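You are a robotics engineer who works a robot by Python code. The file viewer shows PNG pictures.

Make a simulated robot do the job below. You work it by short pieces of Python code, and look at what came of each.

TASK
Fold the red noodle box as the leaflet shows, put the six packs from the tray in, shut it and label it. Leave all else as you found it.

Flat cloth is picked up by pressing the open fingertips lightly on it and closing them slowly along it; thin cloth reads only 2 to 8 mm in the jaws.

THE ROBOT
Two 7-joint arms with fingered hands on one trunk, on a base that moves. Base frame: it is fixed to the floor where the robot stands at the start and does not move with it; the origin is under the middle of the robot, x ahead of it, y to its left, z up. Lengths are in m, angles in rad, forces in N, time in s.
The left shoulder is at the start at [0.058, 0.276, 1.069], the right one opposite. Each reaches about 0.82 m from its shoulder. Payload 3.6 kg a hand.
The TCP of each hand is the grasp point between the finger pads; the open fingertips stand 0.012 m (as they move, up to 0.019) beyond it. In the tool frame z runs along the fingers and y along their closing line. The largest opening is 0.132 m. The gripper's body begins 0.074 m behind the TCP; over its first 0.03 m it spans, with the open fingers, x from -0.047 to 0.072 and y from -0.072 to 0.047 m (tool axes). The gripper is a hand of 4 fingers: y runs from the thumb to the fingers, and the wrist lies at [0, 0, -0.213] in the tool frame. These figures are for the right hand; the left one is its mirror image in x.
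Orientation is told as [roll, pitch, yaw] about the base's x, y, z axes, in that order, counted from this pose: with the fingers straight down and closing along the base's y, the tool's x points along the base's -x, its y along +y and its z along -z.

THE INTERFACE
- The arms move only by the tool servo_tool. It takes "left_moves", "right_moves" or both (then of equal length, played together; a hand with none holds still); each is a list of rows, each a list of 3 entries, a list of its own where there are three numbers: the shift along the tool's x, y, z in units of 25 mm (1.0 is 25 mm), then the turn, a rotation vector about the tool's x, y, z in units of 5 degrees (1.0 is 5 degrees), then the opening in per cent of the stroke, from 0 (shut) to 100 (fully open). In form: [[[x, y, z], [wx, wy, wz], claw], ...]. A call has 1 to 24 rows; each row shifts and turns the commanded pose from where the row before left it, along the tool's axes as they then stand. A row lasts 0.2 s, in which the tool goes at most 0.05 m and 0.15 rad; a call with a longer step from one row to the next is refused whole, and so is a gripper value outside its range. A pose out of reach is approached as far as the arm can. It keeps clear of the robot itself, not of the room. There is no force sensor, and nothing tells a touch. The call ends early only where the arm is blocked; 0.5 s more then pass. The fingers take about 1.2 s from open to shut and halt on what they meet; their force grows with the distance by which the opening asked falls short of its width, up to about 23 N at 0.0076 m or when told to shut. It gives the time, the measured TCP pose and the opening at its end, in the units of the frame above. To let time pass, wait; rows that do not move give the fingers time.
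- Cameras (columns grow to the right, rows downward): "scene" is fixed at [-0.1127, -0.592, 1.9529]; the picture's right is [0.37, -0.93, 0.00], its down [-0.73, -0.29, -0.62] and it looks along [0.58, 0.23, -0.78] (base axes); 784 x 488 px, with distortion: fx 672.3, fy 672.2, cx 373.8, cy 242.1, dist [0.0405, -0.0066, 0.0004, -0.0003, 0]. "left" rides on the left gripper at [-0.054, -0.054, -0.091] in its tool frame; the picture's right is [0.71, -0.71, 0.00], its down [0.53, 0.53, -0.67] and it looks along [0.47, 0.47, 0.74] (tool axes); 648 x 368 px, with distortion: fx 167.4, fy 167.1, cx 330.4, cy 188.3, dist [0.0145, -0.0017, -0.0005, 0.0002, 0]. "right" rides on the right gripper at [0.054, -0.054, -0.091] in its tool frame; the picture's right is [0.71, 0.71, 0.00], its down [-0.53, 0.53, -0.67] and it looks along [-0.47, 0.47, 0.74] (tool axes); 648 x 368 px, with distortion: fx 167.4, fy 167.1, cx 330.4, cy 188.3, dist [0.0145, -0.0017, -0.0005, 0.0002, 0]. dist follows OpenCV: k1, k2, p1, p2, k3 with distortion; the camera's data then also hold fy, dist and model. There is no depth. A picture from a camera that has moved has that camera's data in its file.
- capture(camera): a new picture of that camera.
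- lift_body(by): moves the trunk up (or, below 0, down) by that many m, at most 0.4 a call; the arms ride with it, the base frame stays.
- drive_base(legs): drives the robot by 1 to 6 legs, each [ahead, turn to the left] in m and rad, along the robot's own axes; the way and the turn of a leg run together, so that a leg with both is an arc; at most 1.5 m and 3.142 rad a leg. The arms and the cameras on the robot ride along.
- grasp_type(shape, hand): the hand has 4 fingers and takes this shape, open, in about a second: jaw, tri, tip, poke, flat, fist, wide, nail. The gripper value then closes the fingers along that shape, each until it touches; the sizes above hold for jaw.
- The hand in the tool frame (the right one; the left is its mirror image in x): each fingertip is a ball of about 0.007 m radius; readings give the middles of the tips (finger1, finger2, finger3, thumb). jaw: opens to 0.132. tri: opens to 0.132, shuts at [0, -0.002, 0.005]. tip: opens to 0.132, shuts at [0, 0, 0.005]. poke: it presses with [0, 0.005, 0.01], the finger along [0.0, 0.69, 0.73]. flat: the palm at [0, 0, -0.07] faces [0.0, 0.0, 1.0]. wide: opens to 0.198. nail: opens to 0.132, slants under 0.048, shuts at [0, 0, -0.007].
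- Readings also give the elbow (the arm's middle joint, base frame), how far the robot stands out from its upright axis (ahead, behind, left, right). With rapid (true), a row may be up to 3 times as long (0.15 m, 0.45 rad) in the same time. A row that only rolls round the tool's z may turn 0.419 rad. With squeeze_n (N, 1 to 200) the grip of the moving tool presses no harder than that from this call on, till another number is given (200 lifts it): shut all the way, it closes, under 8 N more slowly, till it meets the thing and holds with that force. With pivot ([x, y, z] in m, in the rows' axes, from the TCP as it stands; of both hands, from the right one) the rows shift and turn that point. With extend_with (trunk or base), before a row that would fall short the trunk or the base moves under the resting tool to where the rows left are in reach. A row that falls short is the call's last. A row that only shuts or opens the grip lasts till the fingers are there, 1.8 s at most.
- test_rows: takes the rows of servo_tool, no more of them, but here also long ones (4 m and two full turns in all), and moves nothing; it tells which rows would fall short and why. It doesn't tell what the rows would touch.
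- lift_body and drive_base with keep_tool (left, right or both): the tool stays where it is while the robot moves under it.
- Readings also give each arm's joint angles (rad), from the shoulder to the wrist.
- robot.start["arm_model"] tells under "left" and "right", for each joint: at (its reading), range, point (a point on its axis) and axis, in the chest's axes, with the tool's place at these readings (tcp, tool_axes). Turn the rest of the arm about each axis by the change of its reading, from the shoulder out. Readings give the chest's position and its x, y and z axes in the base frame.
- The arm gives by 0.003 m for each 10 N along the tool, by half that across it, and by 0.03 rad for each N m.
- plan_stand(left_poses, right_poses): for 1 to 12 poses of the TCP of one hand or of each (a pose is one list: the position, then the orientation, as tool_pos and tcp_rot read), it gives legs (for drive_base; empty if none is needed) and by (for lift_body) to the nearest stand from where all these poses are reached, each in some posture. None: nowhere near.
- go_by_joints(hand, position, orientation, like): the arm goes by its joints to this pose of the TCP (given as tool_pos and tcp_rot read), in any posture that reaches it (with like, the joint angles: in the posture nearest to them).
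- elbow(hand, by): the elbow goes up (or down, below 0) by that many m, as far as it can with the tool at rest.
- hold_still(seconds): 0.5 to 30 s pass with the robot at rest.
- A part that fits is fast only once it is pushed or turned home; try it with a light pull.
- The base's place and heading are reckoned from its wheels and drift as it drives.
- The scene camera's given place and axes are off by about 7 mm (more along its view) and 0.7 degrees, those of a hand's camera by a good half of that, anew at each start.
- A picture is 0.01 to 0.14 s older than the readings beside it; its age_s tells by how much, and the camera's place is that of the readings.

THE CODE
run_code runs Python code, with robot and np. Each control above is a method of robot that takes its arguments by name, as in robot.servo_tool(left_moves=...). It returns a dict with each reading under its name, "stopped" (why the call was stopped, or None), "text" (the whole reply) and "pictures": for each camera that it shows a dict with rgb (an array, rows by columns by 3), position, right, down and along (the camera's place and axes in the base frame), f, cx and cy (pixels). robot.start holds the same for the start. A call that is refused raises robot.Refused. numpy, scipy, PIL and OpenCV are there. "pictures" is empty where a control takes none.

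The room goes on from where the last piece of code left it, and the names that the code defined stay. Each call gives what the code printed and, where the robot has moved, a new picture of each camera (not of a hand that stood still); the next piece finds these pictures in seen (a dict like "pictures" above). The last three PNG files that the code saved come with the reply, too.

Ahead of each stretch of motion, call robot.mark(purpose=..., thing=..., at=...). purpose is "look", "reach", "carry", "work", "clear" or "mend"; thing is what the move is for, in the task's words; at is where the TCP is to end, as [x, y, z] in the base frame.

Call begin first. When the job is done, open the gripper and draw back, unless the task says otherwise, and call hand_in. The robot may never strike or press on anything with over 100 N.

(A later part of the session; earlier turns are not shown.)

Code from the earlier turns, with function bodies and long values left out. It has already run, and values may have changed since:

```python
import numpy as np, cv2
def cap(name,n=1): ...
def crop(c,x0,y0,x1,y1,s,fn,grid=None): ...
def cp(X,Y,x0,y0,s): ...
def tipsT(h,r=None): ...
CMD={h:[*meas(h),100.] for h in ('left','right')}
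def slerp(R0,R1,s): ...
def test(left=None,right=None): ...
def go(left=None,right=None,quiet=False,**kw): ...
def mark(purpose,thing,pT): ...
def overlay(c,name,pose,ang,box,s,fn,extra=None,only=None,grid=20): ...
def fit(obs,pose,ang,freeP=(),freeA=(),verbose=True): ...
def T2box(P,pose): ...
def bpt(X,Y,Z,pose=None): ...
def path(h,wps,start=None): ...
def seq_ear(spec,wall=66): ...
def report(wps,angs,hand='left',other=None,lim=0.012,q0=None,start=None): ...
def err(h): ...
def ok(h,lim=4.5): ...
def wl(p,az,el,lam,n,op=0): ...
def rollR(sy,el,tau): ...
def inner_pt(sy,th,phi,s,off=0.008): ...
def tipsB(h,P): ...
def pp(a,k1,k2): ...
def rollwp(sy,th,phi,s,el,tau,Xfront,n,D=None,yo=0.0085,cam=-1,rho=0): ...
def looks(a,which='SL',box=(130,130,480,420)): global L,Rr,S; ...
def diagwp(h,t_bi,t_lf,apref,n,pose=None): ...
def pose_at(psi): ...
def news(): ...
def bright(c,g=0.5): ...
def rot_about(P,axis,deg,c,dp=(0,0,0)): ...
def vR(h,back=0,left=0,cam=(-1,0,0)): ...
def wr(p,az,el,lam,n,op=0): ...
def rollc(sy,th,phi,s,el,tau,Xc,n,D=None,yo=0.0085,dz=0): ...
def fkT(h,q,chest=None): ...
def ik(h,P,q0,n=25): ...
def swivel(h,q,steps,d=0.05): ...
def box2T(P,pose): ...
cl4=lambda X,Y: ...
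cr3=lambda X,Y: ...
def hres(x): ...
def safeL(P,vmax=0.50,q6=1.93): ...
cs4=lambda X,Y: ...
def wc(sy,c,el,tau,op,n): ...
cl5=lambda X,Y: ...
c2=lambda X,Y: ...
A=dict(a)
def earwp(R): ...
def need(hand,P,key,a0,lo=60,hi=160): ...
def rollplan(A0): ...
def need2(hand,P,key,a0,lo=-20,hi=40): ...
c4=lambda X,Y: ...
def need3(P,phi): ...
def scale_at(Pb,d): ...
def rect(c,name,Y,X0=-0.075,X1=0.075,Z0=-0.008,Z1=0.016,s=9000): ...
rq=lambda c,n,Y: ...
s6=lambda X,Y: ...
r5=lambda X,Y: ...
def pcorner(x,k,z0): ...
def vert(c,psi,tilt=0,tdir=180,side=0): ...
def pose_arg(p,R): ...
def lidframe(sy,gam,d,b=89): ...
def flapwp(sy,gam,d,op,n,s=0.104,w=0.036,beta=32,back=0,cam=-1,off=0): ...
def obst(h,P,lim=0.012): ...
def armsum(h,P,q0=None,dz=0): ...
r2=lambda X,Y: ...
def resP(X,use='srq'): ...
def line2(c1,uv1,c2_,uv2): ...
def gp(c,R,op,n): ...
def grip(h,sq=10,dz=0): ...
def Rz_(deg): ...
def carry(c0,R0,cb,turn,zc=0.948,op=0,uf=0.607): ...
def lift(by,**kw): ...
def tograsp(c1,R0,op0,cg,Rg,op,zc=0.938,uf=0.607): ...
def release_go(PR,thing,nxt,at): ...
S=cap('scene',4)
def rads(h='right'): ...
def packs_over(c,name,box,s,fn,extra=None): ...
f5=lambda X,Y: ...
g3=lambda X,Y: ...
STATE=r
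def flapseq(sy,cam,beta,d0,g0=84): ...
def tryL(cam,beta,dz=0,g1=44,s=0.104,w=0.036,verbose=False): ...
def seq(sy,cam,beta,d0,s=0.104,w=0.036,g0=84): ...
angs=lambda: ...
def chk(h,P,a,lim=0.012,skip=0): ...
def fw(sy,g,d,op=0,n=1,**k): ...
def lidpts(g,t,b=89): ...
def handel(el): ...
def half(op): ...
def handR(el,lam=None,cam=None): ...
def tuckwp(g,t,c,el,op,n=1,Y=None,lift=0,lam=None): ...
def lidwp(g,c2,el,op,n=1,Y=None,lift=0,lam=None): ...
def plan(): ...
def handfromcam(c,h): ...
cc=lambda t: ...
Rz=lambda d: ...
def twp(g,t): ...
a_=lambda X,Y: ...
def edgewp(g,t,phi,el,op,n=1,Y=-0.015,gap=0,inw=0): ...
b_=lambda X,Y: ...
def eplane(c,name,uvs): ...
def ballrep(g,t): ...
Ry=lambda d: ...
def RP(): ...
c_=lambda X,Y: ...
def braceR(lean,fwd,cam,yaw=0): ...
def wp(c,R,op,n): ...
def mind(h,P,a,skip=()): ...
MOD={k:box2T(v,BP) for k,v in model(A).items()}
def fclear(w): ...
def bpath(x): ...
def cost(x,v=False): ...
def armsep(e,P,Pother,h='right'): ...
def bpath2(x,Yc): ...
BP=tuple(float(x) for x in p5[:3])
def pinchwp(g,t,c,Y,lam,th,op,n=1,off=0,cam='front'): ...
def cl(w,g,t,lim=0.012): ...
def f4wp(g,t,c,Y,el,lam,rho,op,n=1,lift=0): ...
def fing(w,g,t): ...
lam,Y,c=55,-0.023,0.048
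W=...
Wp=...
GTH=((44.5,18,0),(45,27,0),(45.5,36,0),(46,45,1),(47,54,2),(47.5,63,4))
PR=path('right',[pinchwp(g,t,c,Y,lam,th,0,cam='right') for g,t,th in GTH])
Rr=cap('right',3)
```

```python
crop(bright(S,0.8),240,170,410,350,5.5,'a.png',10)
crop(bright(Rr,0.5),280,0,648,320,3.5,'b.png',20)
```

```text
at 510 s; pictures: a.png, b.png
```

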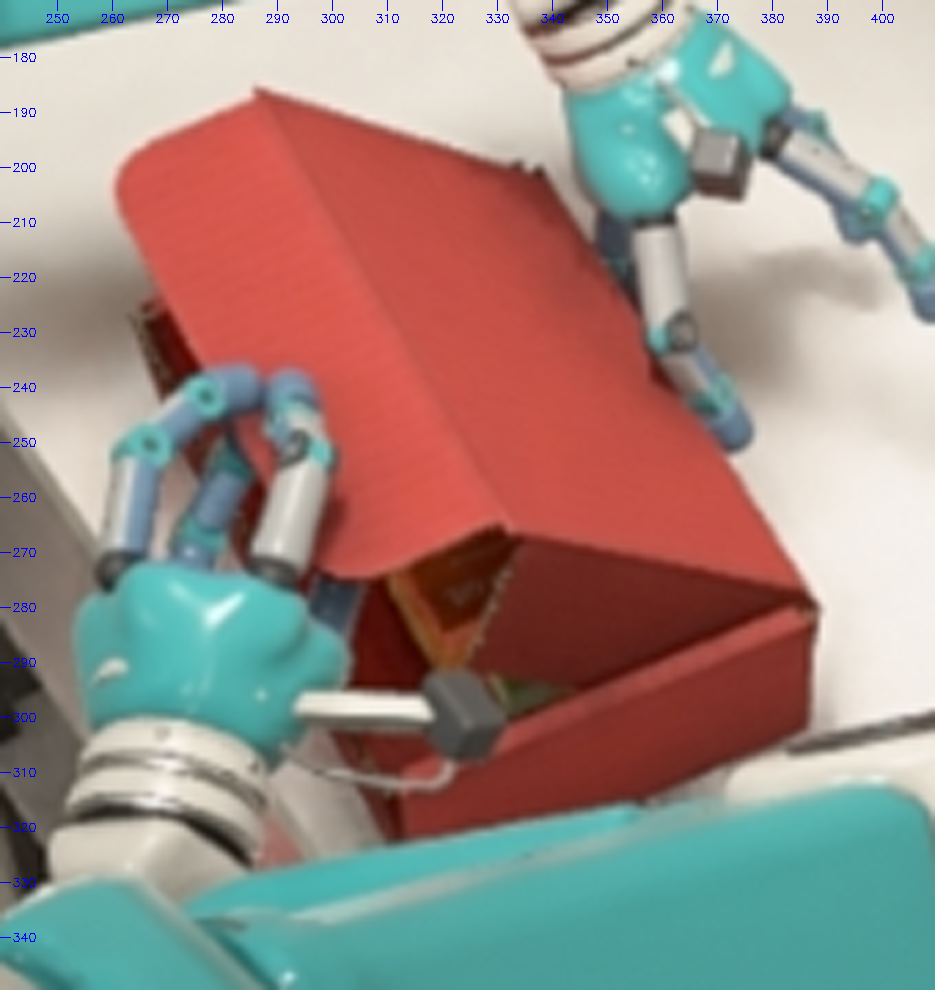

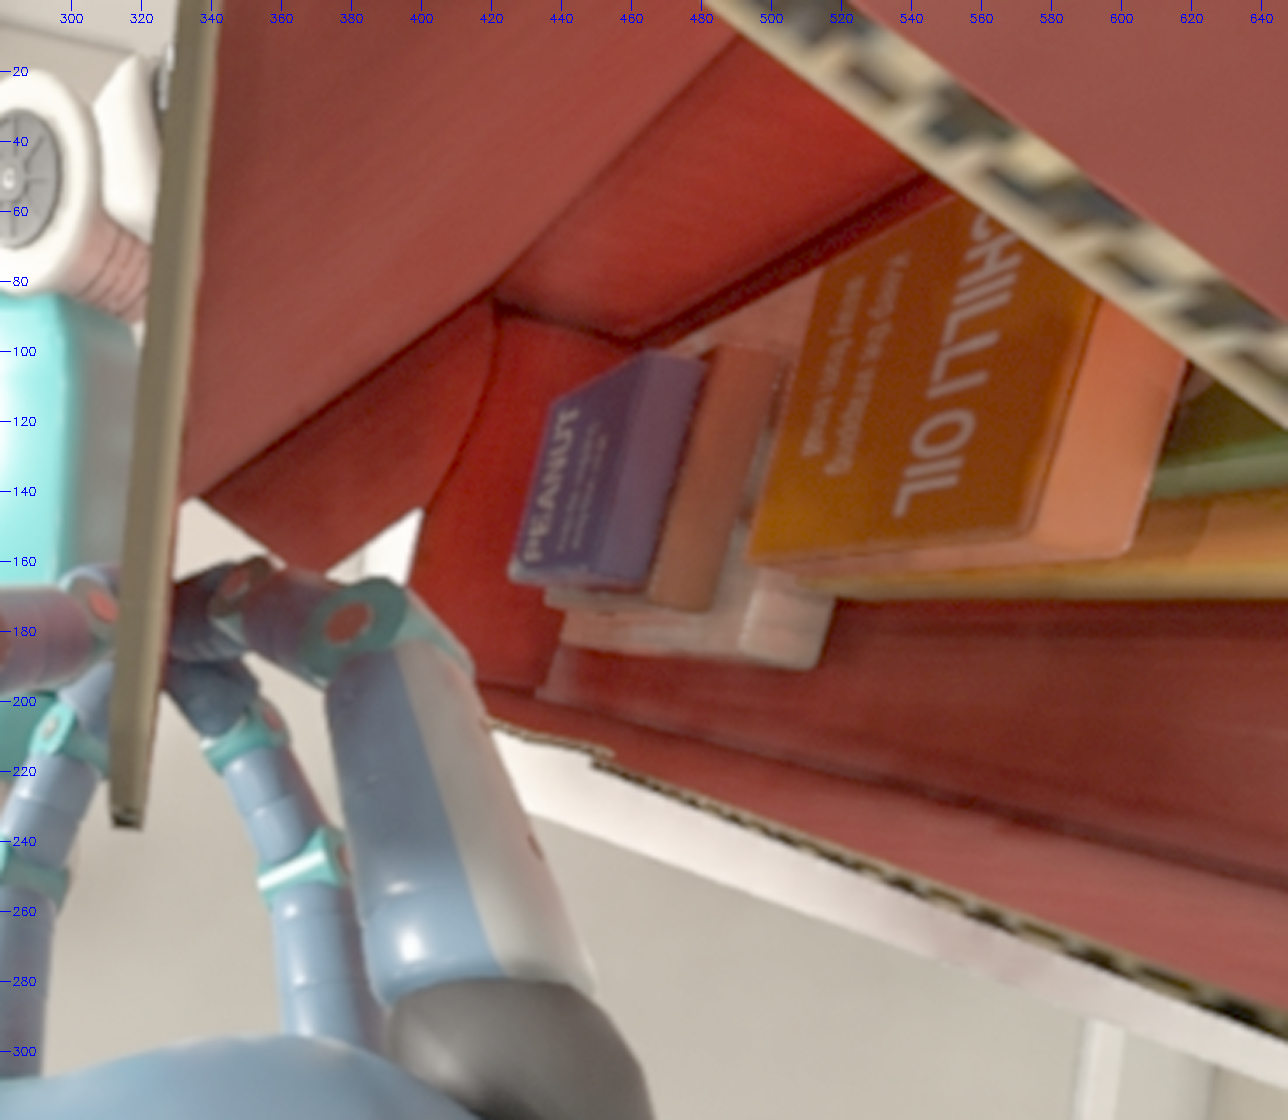

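```python
b_=lambda X,Y: cp(X,Y,280,0,3.5)
obs=[(S,'scene','base',1,a_(808,724)),(S,'scene','b',1,a_(817,606)),(S,'scene','b',2,a_(540,171)),(S,'scene','l',2,a_(257,90)),(S,'scene','l',1,a_(513,535)),(S,'scene','t',('e',3),a_(160,288)),(S,'scene','f',5,a_(134,320)),
 (Rr,'right','b',2,b_(492,295)),(Rr,'right','dR',('e',4),b_(900,95)),(Rr,'right','dR',('e',4),b_(1250,355)),(Rr,'right','f',('e',1),b_(900,878)),(Rr,'right','t',('e',0),b_(160,450)),(Rr,'right','t',('e',0),b_(190,100)),(Rr,'right','dL',5,b_(200,497)),(Rr,'right','base',3,b_(540,697))]
p6,a6=fit(obs,list(BP)+[0,0,0],A,(0,1,2,3,4,5),('l','t','f','b'))
p5,a5=fit(obs,list(BP)+[0,0],A,(0,1,2),('l','t','f','b'))
p5,a5=fit(obs,list(BP)+[0,0],A,(0,1,2),('l','t','f'))
BP=tuple(float(x) for x in p5[:3]); A.update(l=a5['l'],t=a5['t']); G0=91-a5['l']
C,es,nl,et,nt=lidpts(G0,A['t']); tb=T2box(tipsT('right'),BP); print(G0,'tips c',((tb-C)@et).round(4),'n',((tb-C)@nt).round(4),tb[:,1].round(4))
for g,t,th in ((47,70,3),(48,80,8),(49,90,14),(50,100,20),(50,106,26),(52,106,24)):
    w=pinchwp(g,t,0.049,-0.024,lam,th,0,cam='right'); print(g,t,th,cl(w,g,t,0.02),(w[0]-0.213*w[1][:,2]).round(3))
```

```text
pose [ 0.611   0.1594 -7.5847  1.3037  0.0018 -0.7545] {'l': 47.2, 't': 49.6, 'f': 84.3, 'b': 90.0} res 1.6
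pose [ 0.6113  0.1606 -7.6779  0.      0.    ] {'l': 45.9, 't': 49.3, 'f': 85.0, 'b': 89.6} res 1.5
pose [ 0.6108  0.1608 -7.6857  0.      0.    ] {'l': 46.4, 't': 49.2, 'f': 85.5} res 1.5
44.571651875358874 tips c [0.044  0.0522 0.0558 0.0442] n [-0.0075 -0.0088  0.0033  0.0027] [-0.0269 -0.023  -0.0198 -0.0274]
47 70 3 {} [ 0.401 -0.015  0.956]
48 80 8 {'dR': 'f1 18'} [ 0.41  -0.017  0.942]
49 90 14 {'f': 'body 13', 'dR': 'f1 12', 'oR': 'body 12'} [ 0.419 -0.018  0.932]
50 100 20 {'f': 'body 3', 'dR': 'f1 9', 'oR': 'body 4'} [ 0.429 -0.019  0.923]
50 106 26 {'f': 'body -2', 'dR': 'body 6', 'oR': 'body -0'} [ 0.433 -0.02   0.92 ]
52 106 24 {'f': 'body 1', 'dR': 'body 5', 'oR': 'body 1'} [ 0.436 -0.02   0.924]
at 510 s; pictures: none, as the robot has not moved
```

```python
GTH=((47.5,68,6),(48.5,77,11),(49.5,86,16),(50.5,94,21),(51,101,26))
PR=path('right',[pinchwp(g,t,0.049,-0.024,lam,th,0,cam='right') for g,t,th in GTH]); print(len(PR),[cl(p,49,90,0.02) for p in PR[-2:]]); test(None,PR)
mark('work','tuck flap',PR[-1][0]); r=go(None,PR)
A.update(l=91-49,t=92); print(rads('right').round(4),STATE['right_opening'],'left',err('left')[0].round(1))
looks(A,'SL',box=(200,100,480,360)); Rr=cap('right',3); overlay(Rr,'right',BP,A,(0,0,648,368),2,'r.png',extra=tipsT('right'))
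```

```text
5 [{'f': 'body 17', 'dR': 'f1 10', 'oR': 'body 16'}, {'f': 'body 11', 'dR': 'f1 8', 'oR': 'body 10'}]
right 5 every row is in reach
right 
left p [0.7478 0.1571 0.9011] z [ 0.22 -0.52 -0.82] y [ 0.84  0.53 -0.12] open 0.1054 elb [0.43  0.36  1.085] q [ 0.85  0.02 -0.38  0.9   0.84 -1.22  0.9 ]
right p [0.5541 0.1406 0.9899] z [0.62 0.75 0.25] y [-0.17  0.44 -0.88] open 0.0162 elb [ 0.547 -0.193  1.133] q [ 1.08  0.37 -2.15  1.8  -1.15 -1.59 -0.47]
chest [0.193 0.08  1.277] t 511.3
right joints allow a turn about the tool's z of [3.491, -2.793]
 err right [-5.3  1.3  4.3] [ 0.2 -1.3  0.5]
[0.0065 0.0067 0.0095 0.0109] 0.0162 left [-0.2  2.2  0.7]
at 511 s; pictures: scene, right, s.png, l.png, r.png
```

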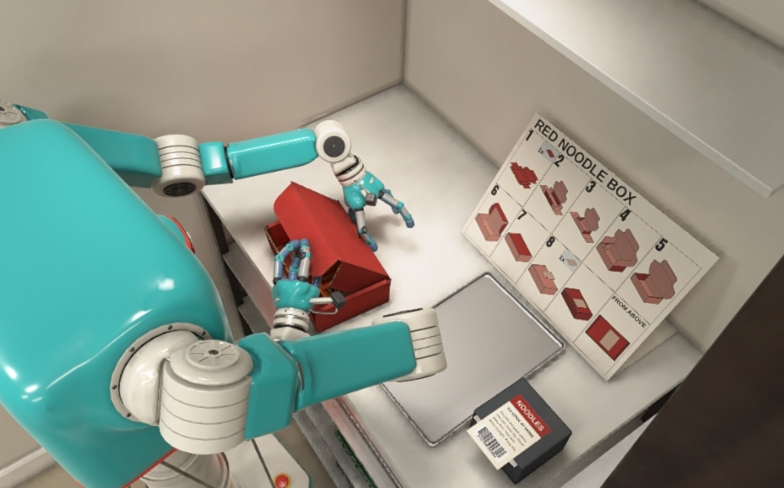

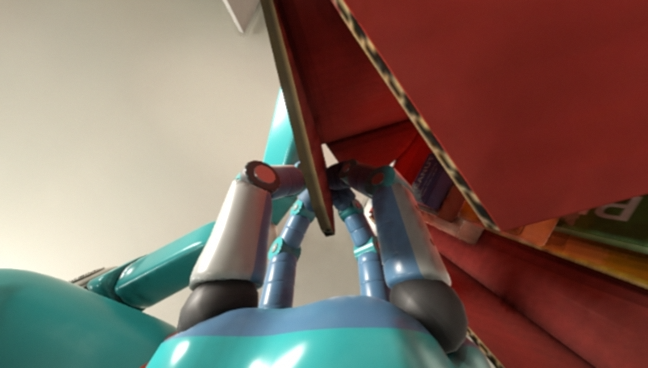

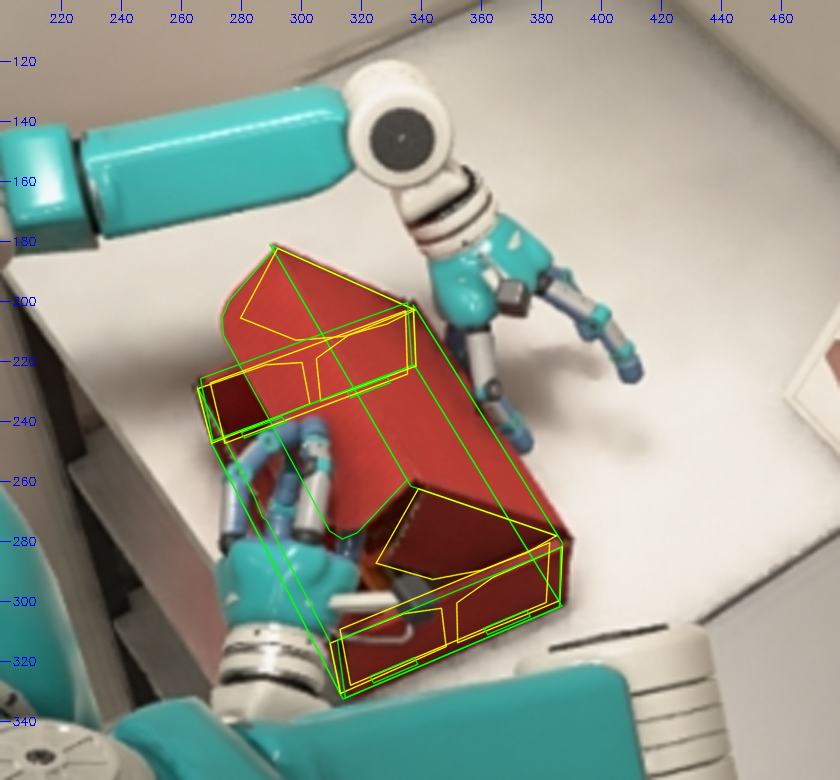

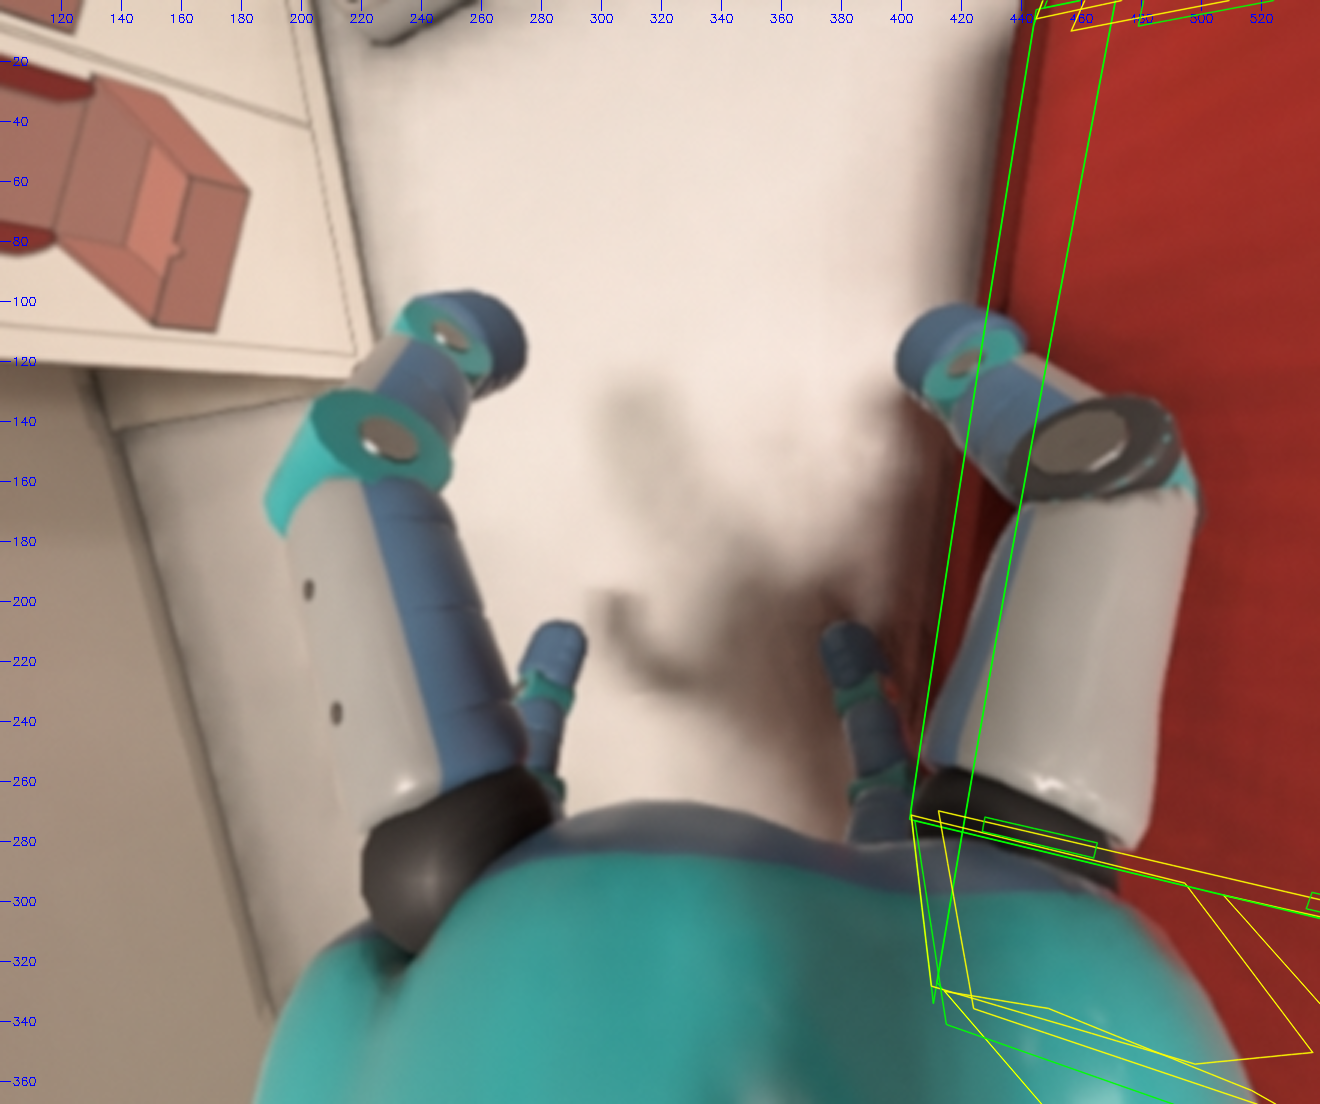

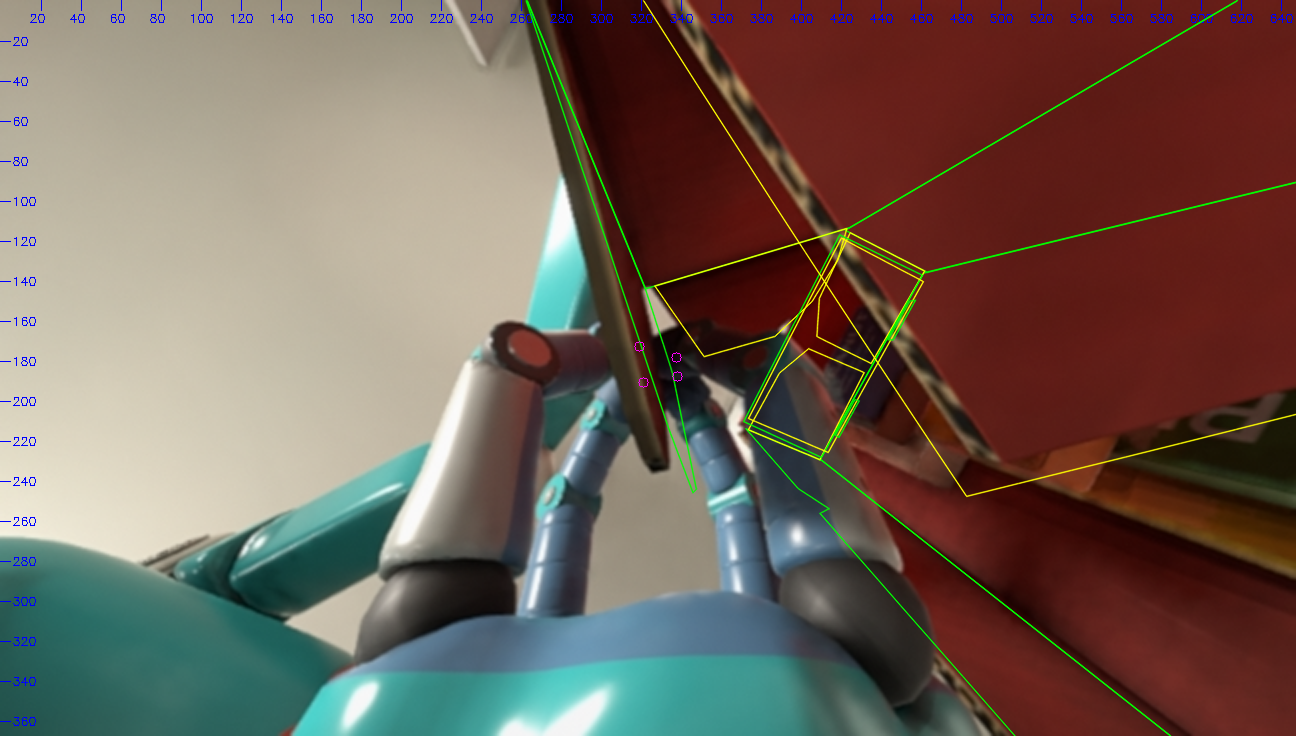

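```python
crop(bright(S,0.8),240,170,410,350,5.5,'a.png',10)
crop(bright(Rr,0.5),240,0,648,368,3,'b.png',20)
```

```text
at 511 s; pictures: a.png, b.png
```

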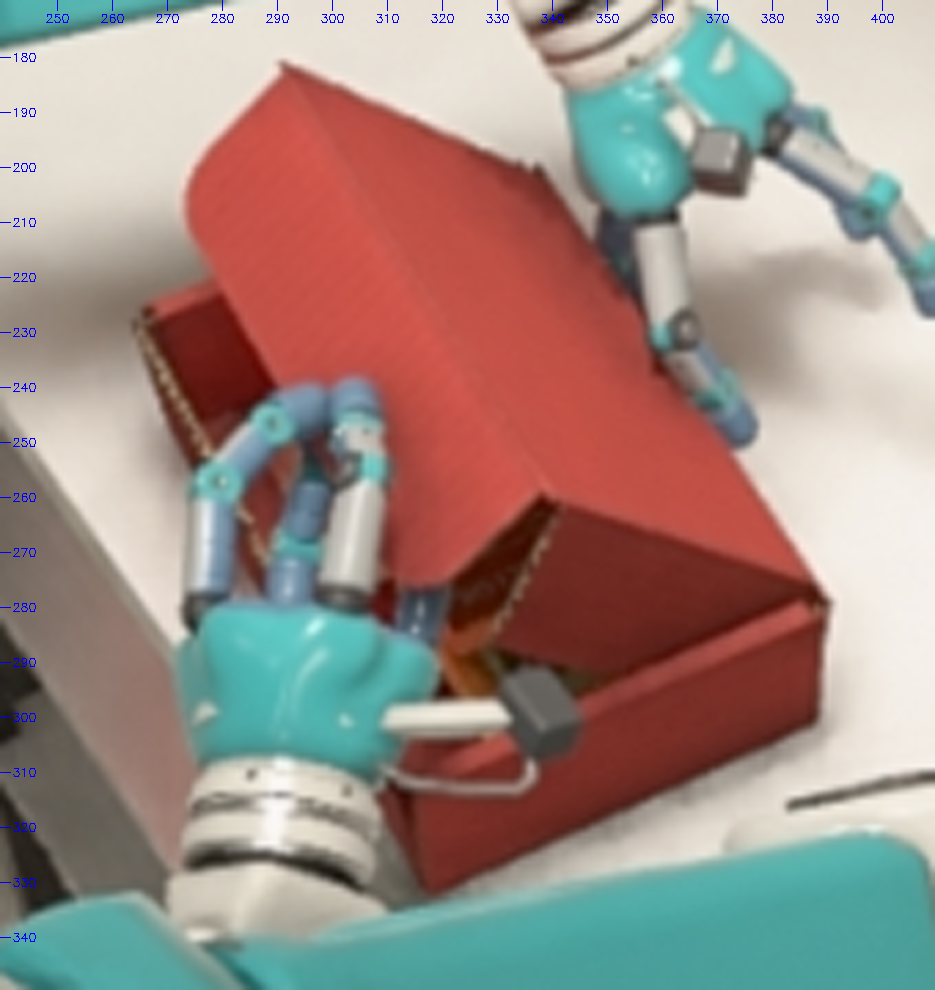

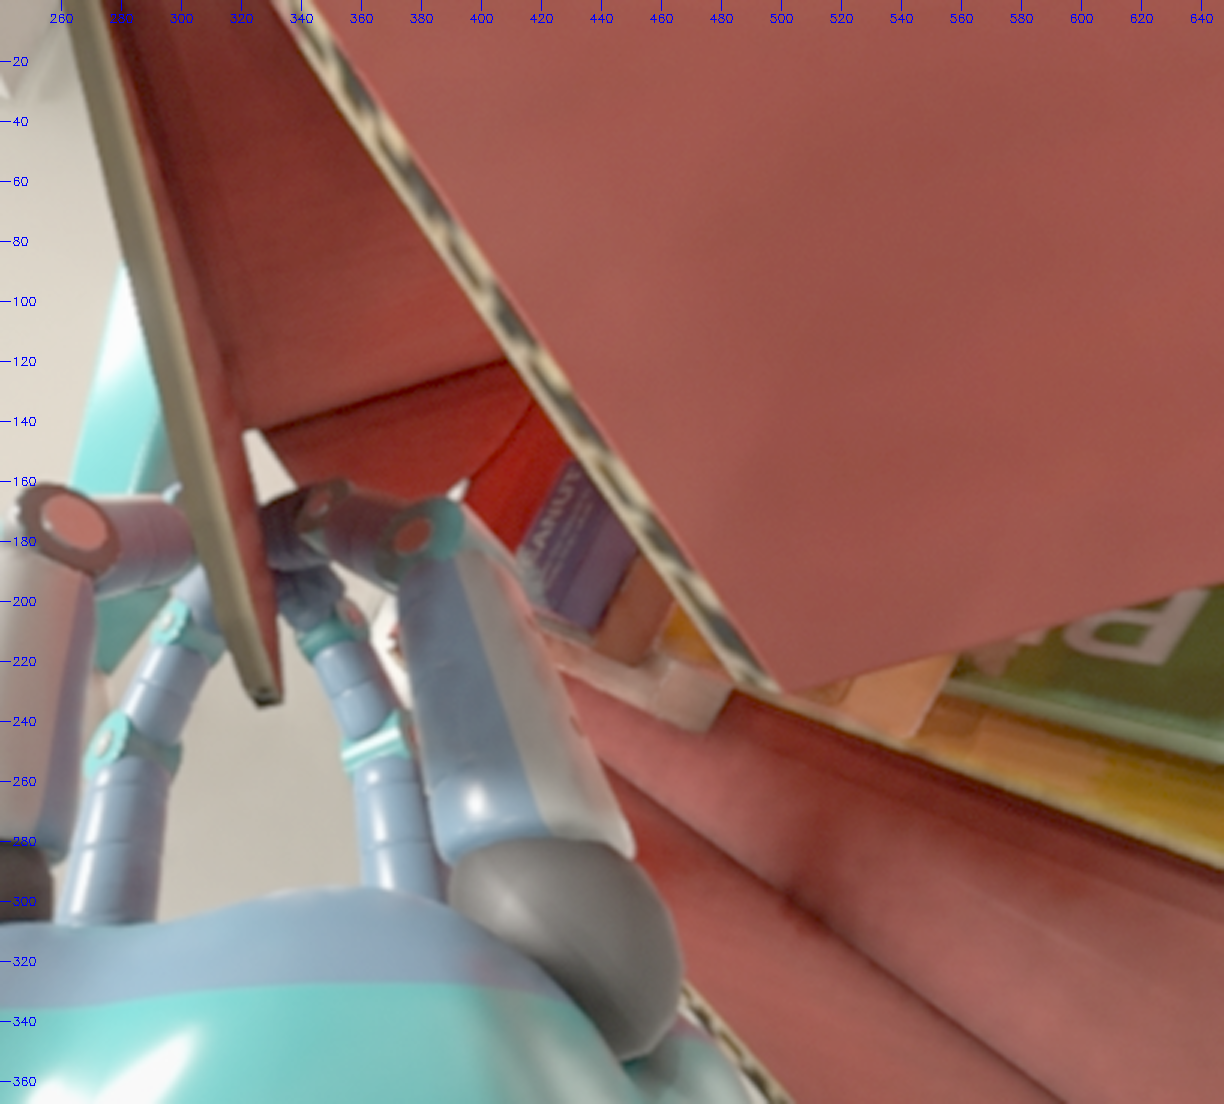

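```python
b_=lambda X,Y: cp(X,Y,240,0,3)
obs=[(S,'scene','base',1,a_(815,719)),(S,'scene','base',0,a_(432,892)),(S,'scene','b',1,a_(827,602)),(S,'scene','b',2,a_(540,168)),(S,'scene','l',2,a_(282,66)),(S,'scene','l',1,a_(553,500)),(S,'scene','t',('e',3),a_(247,340)),(S,'scene','f',5,a_(135,323)),
 (Rr,'right','dR',('e',4),b_(330,45)),(Rr,'right','dR',4,b_(768,690)),(Rr,'right','f',('e',1),b_(740,1055)),(Rr,'right','t',('e',0),b_(200,500)),(Rr,'right','t',('e',0),b_(110,100)),(Rr,'right','dL',5,b_(259,430))]
p6,a6=fit(obs,list(BP)+[0,0,0],A,(0,1,2,3,4,5),('l','t','f','b','dR'))
p5,a5=fit(obs,list(BP)+[0,0],A,(0,1,2),('l','t','f','dR'))
BP=tuple(float(x) for x in p5[:3]); A.update(l=a5['l'],t=a5['t'],dR=a5['dR']); G0=91-a5['l']
C,es,nl,et,nt=lidpts(G0,A['t']); tb=T2box(tipsT('right'),BP); print(G0,'tips c',((tb-C)@et).round(4),'n',((tb-C)@nt).round(4),tb.round(4))
print('cmd f4',tipsB('right',CMD['right'])[3].round(4),'cam err',((handfromcam(Rr,'right')[0]-CMD['right'][0])*1000).round(1), 'left tips',T2box(tipsT('left'),BP)[2:].round(3))
def f4at(p,el,lam,op,n=1,rho=90):
    R,f,rt=handR(el,lam,'front'); R2,_,_=handR(el,lam,'right'); R=slerp(R,R2,rho/90); r=0.007+0.066*op/100
    return (bpt(*p)-R@np.array([0,-r,0.005]),R,float(op),n)
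def ballp(g,t,c,Y=-0.026,bias=0.004):
    C,es,nl,et,nt=lidpts(g,t); return C+c*et+(0.0065-bias)*nt+[0,Y,0]
SEQ=[(49,91,0.0435,-19,55,9),(49,93,0.0427,-12,55,18),(49,95,0.042,-5,55,27),(49,96,0.041,3,54,35),(48,97,0.040,11,53,41),(47,98,0.039,19,52,42),(45,99,0.0385,26,50,42),(42,100,0.038,33,48,42),(38,101,0.038,39,47,40),(33,101,0.038,43,46,38),(28,101,0.038,45,45,38),(24,101,0.038,45,45,38),(20,100,0.038,45,45,38),(17,98,0.037,45,45,38)]
WS=[f4at(ballp(g,t,c),el,la,op) for g,t,c,el,la,op in SEQ]
for w,(g,t,c,el,la,op) in zip(WS,SEQ):
    w2=f4at(ballp(g,t,c,bias=0),el,la,op); print(g,t,el,fing(w2,g,t)[0],cl(w2,g,t,0.015),(w[0]-0.213*w[1][:,2]).round(3))
print(ballp(*SEQ[0][:3]).round(4)); PR=path('right',WS); armsum('right',PR); test(None,PR)
```

```text
pose [ 0.6141  0.1593 -6.9069  0.6347  0.0025 -0.3392] {'l': 42.6, 't': 85.5, 'f': 83.0, 'b': 89.8, 'dR': 89.1} res 1.4
pose [ 0.6128  0.1613 -6.9517  0.      0.    ] {'l': 41.5, 't': 85.2, 'f': 83.7, 'dR': 87.6} res 1.9
49.45782819873833 tips c [0.0461 0.0531 0.0528 0.0401] n [-0.0086 -0.0079  0.0041  0.0025] [[-0.0494 -0.0288  0.1456]
 [-0.0555 -0.0232  0.142 ]
 [-0.0623 -0.0218  0.152 ]
 [-0.051  -0.0292  0.158 ]]
cmd f4 [-0.046  -0.0271  0.1506] cam err [-5.4  2.9  5.7] left tips [[ 0.101  0.045  0.022]
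 [ 0.092 -0.028  0.061]]
Traceback (most recent call last):
  File "code353", line 17, in <module>
    w2=f4at(ballp(g,t,c,bias=0),el,la,op); print(g,t,el,fing(w2,g,t)[0],cl(w2,g,t,0.015),(w[0]-0.213*w[1][:,2]).round(3))
                                                        ~~~~^^^^^^^^
  File "code344", line 2, in fing
    C,rad,nm=hand_spheres('right',*w[:3]); nm=np.array(nm); M=model(dict(A,l=91-g,t=t)); d=np.minimum(poly_dist(C,box2T(M['t'],BP)),poly_dist(C,box2T(M['l'],BP)))-rad-0.001
                                                              ~~~~~^^^^^^^^^^^^^^^^^^^^
  File "code35", line 19, in model
    To=hinge([0,s*B_,0],[s,0,0],g('o'+n)); y1=B_+HO; y2=y1+WS; y3=y2+HI
                                                        ~~^~~
TypeError: unsupported operand type(s) for +: 'float' and 'list'
at 511 s; pictures: none, as the robot has not moved
```

```python
WQ=WS
no=np.cross(MOD['oL'][1]-MOD['oL'][0],MOD['oL'][3]-MOD['oL'][0]); no/=np.linalg.norm(no); WS=round(float(abs((MOD['iL'][0]-MOD['oL'][0])@no)),4); print('WS',WS)
SEQ=[(49.5,87,0.040,-19,55,9,0.012),(49.5,89,0.040,-12,55,18,0.011),(49,91,0.0395,-5,55,27,0.0105),(49,93,0.039,3,54,35,0.010),(48,95,0.0385,11,53,41,0.0095),(47,97,0.038,19,52,42,0.009),(45,98,0.0375,26,50,42,0.009),(42,99,0.037,33,48,42,0.009),(38,100,0.037,39,47,40,0.009),(33,101,0.037,43,46,38,0.009),(28,101,0.037,45,45,38,0.009),(24,101,0.037,45,45,38,0.009),(20,100,0.037,45,45,38,0.009),(17,98,0.037,45,45,38,0.009)]
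WQ=[f4at(ballp(g,t,c,bias=b),el,la,op) for g,t,c,el,la,op,b in SEQ]
for w,(g,t,c,el,la,op,b) in zip(WQ,SEQ):
    w2=f4at(ballp(g,t,c,bias=0),el,la,op); print(g,t,el,fing(w2,g,t)[0],cl(w2,g,t,0.015),cl(w,g,t,0.008),(w[0]-0.213*w[1][:,2]).round(3))
print(ballp(*SEQ[0][:3],bias=0.012).round(4)); PR=path('right',WQ); armsum('right',PR); test(None,PR)
```

```text
WS 0.0065
49.5 87 -19 {'f1': 2, 'f2': -3, 'f3': 3, 'f4': -2, 'cam': 28, 'body': 12} {} {} [ 0.422 -0.016  0.941]
49.5 89 -12 {'f1': 9, 'f2': 4, 'f3': 8, 'f4': -2, 'cam': 26, 'body': 15} {} {} [ 0.415 -0.013  0.952]
49 91 -5 {'f1': 13, 'f2': 14, 'f3': 15, 'f4': -2, 'cam': 25, 'body': 19} {} {} [ 0.409 -0.01   0.962]
49 93 3 {'f1': 15, 'f2': 23, 'f3': 23, 'f4': -2, 'cam': 25, 'body': 24} {} {} [ 0.401 -0.004  0.978]
48 95 11 {'f1': 17, 'f2': 32, 'f3': 31, 'f4': -2, 'cam': 25, 'body': 30} {} {} [0.396 0.001 0.994]
47 97 19 {'f1': 16, 'f2': 35, 'f3': 34, 'f4': -2, 'cam': 27, 'body': 35} {} {} [0.395 0.004 1.014]
45 98 26 {'f1': 15, 'f2': 38, 'f3': 35, 'f4': -2, 'cam': 29, 'body': 41} {} {} [0.393 0.01  1.03 ]
42 99 33 {'f1': 17, 'f2': 41, 'f3': 35, 'f4': -2, 'cam': 32, 'body': 47} {} {} [0.394 0.015 1.045]
38 100 39 {'f1': 18, 'f2': 43, 'f3': 32, 'f4': -2, 'cam': 34, 'body': 50} {} {} [0.397 0.017 1.053]
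33 101 43 {'f1': 20, 'f2': 45, 'f3': 29, 'f4': -2, 'cam': 36, 'body': 50} {'f': 'f1 15'} {'f': 'f1 7'} [0.399 0.019 1.052]
28 101 45 {'f1': 23, 'f2': 48, 'f3': 27, 'f4': -2, 'cam': 38, 'body': 48} {'f': 'f1 13', 'l': 'f4 14'} {'f': 'f1 4'} [0.398 0.022 1.047]
24 101 45 {'f1': 25, 'f2': 49, 'f3': 25, 'f4': -2, 'cam': 38, 'body': 46} {'f': 'f1 14', 'l': 'f4 12'} {'f': 'f1 5', 'l': 'f4 7'} [0.396 0.022 1.037]
20 100 45 {'f1': 26, 'f2': 50, 'f3': 24, 'f4': -2, 'cam': 38, 'body': 44} {'f': 'f4 10', 'l': 'f4 11'} {'f': 'f1 8', 'l': 'f4 6'} [0.394 0.023 1.027]
17 98 45 {'f1': 27, 'f2': 51, 'f3': 24, 'f4': -2, 'cam': 38, 'body': 43} {'f': 'f4 3', 'l': 'f4 11'} {'l': 'f4 6'} [0.392 0.023 1.02 ]
[-0.0453 -0.026   0.1508]
right 14 q min [ 0.97  0.38 -2.14  1.81 -1.1  -1.54 -0.39] max [ 1.08  0.46 -1.79  2.15 -0.27 -1.25 -0.06] elbow v -0.218 -0.196 cab 0.287 end [ 0.97  0.42 -1.82  2.05 -0.33 -1.25 -0.06] [ 0.53 -0.21  1.11]
right 14 every row is in reach
right
at 511 s; pictures: scene
```

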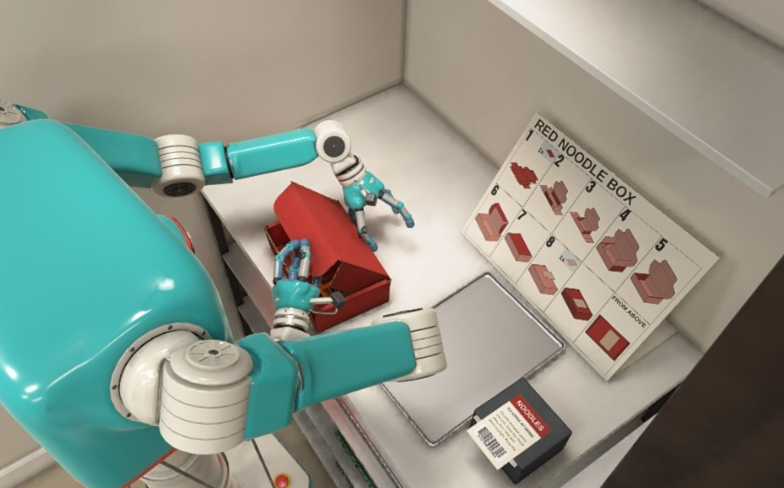

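```python
SEQ=[(49.5,87,0.040,-20,55,11,0.012),(49.5,89,0.040,-14,55,20,0.011),(49,91,0.0395,-7,55,29,0.0105),(49,93,0.039,1,54,37,0.010),(48,95,0.0385,9,53,43,0.0095),(47,97,0.038,17,52,46,0.009),(45,98,0.0375,25,50,48,0.009),(42,99,0.037,32,48,48,0.009),(38,100,0.037,39,47,48,0.009)]
WQ=[f4at(ballp(g,t,c,bias=b),el,la,op) for g,t,c,el,la,op,b in SEQ]
for w,(g,t,*_) in zip(WQ,SEQ): print(cl(w,g,t,0.012),end=' ')
PR=path('right',WQ); test(None,PR)
mark('work','tuck flap',PR[-1][0]); r=go(None,PR,squeeze_n=200)
A.update(l=91-38,t=100); print(rads('right').round(4),'left',err('left')[0].round(1)); ballrep(38,100)
looks(A,'SL',box=(200,100,480,360)); Rr=cap('right',3); overlay(Rr,'right',BP,A,(0,0,648,368),2,'r.png',extra=tipsT('right'))
```

```text
{'f': 'body 11', 'oR': 'body 10'} {} {} {} {} {} {} {} {'f': 'f1 10'} right 9 every row is in reach
right 
left p [0.7481 0.1572 0.902 ] z [ 0.22 -0.52 -0.82] y [ 0.83  0.54 -0.12] open 0.1066 elb [0.43  0.363 1.086] q [ 0.85  0.03 -0.38  0.91  0.83 -1.24  0.91]
right p [0.5247 0.1606 0.9602] z [ 0.62  0.66 -0.43] y [-0.78  0.58 -0.23] open 0.0695 elb [ 0.544 -0.214  1.13 ] q [ 1.02  0.44 -1.8   2.15 -0.35 -1.33 -0.14]
chest [0.196 0.079 1.276] t 513.6
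right joints allow a turn about the tool's z of [4.014, -2.094]
 err right [ 0.7 -0.4  0.2] [ 0.  -0.4 -0. ]
[0.039  0.0381 0.0378 0.0451] left [0.  2.2 1.6]
ball c,n 0.0327 -0.0071 [-0.0466 -0.0296  0.1259] back ball s,n 0.0306 -0.0357
at 514 s; pictures: scene, right, s.png, l.png, r.png
```

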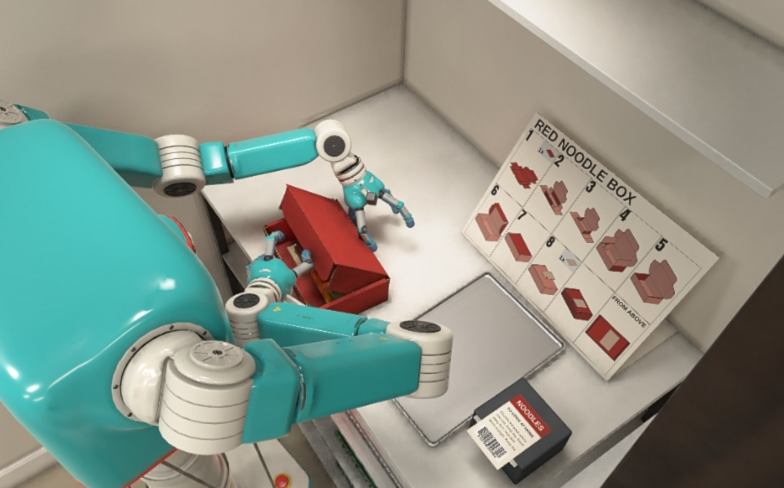

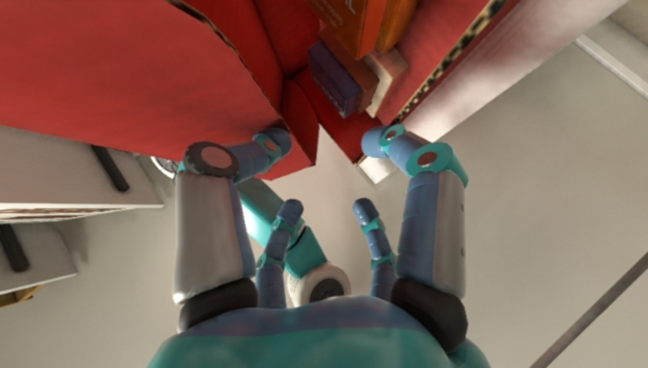

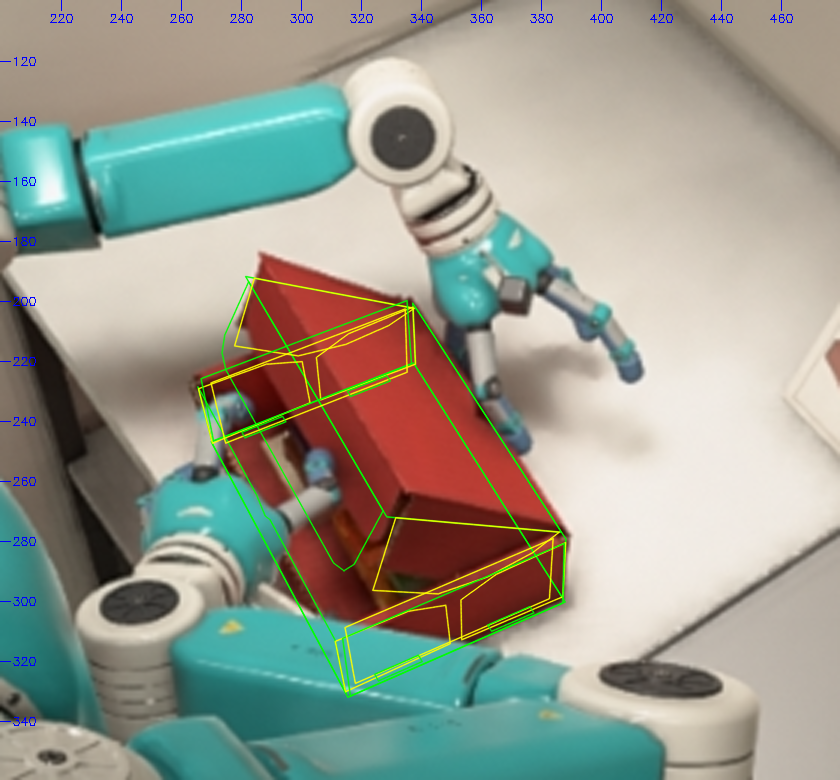

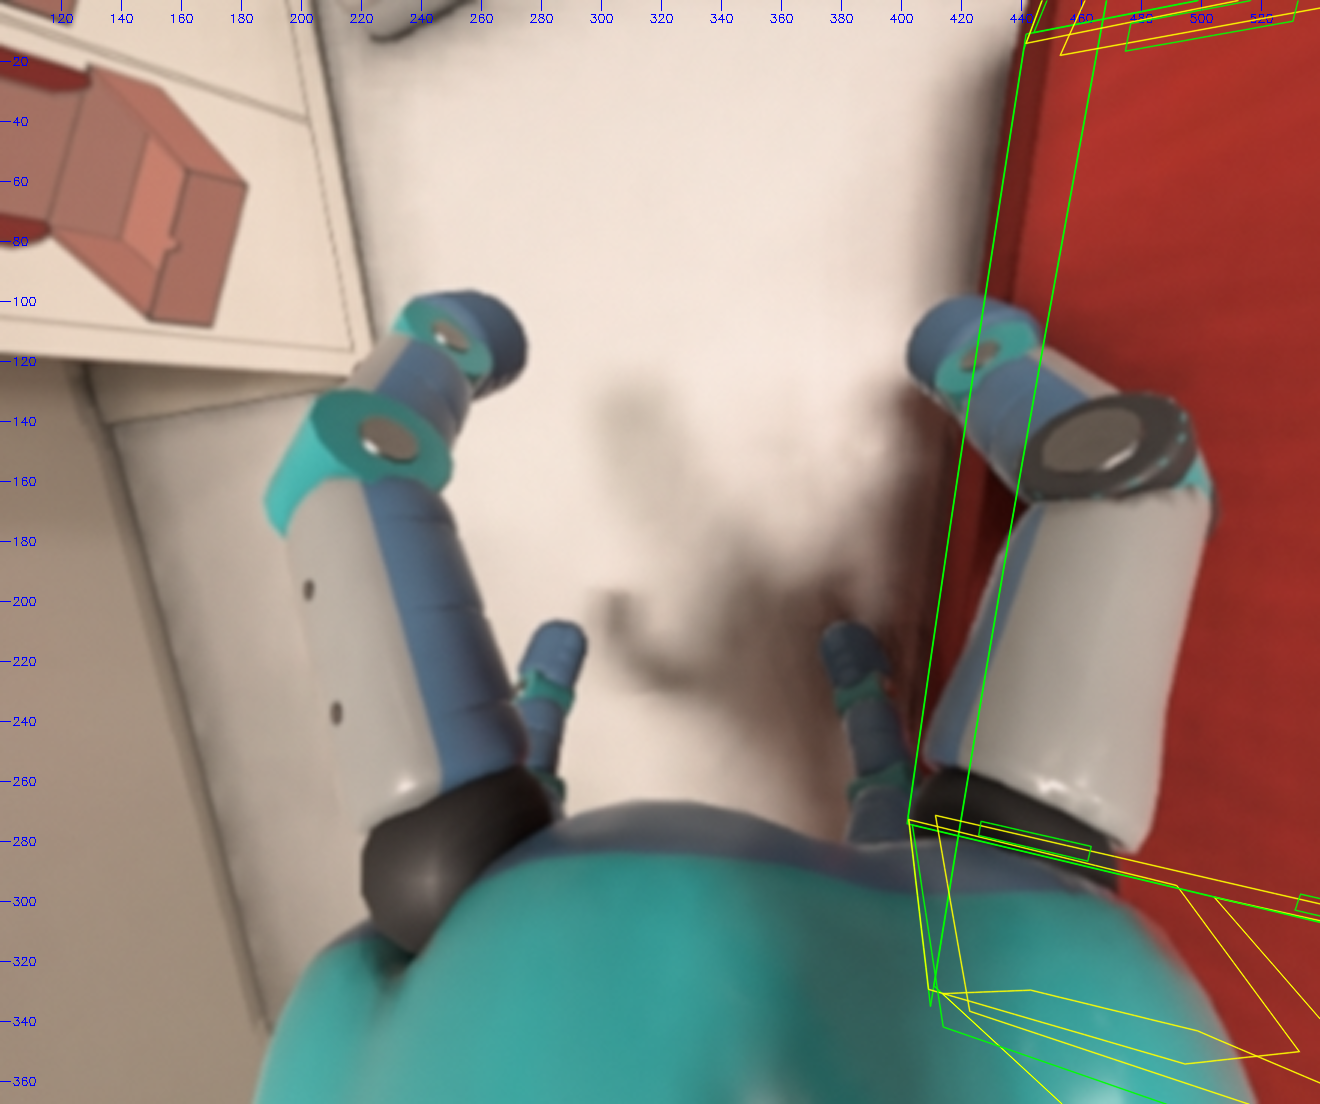

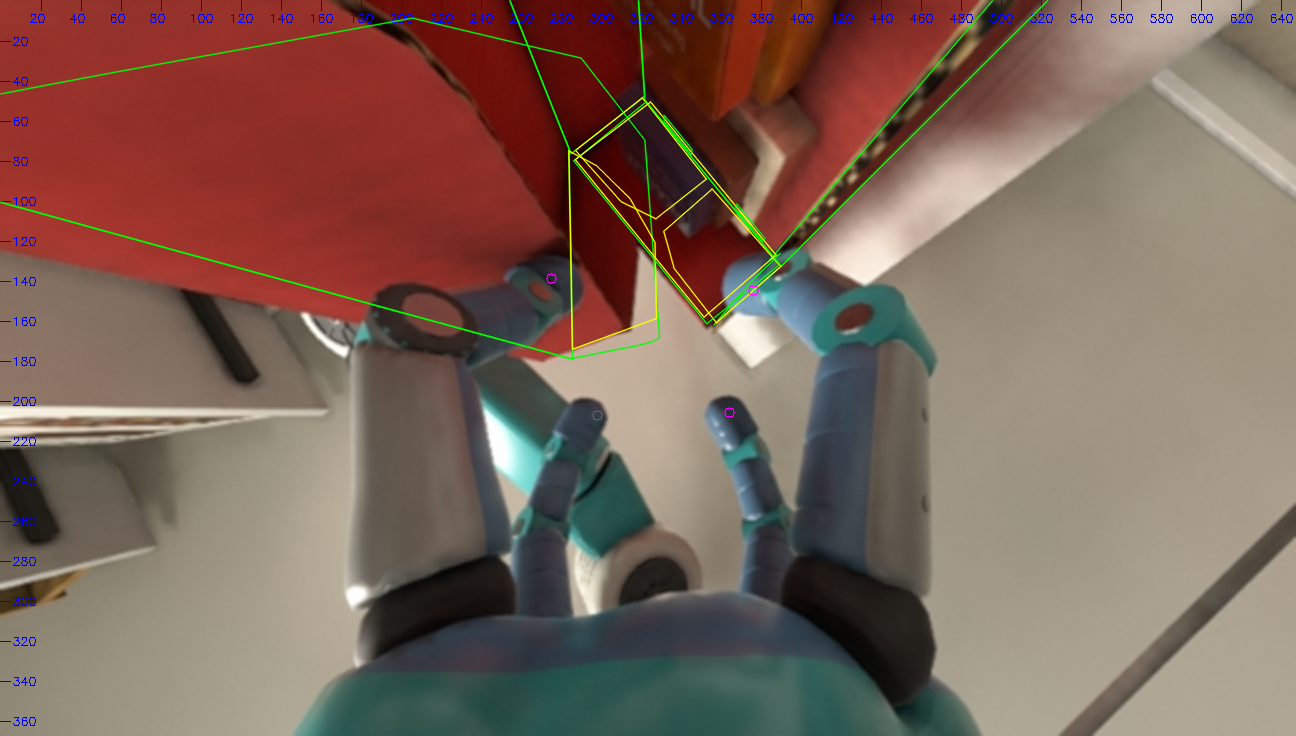

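```python
crop(bright(S,0.8),240,170,410,350,5.5,'a.png',10)
crop(bright(Rr,0.6),140,0,520,220,3.4,'b.png',20); print(np.array(STATE['right_fingertips']))
```

```text
[[ 0.039  -0.0002  0.005 ]
 [ 0.0005  0.0381  0.0053]
 [-0.0378  0.0003  0.0049]
 [ 0.0003 -0.0451  0.0049]]
at 514 s; pictures: a.png, b.png
```

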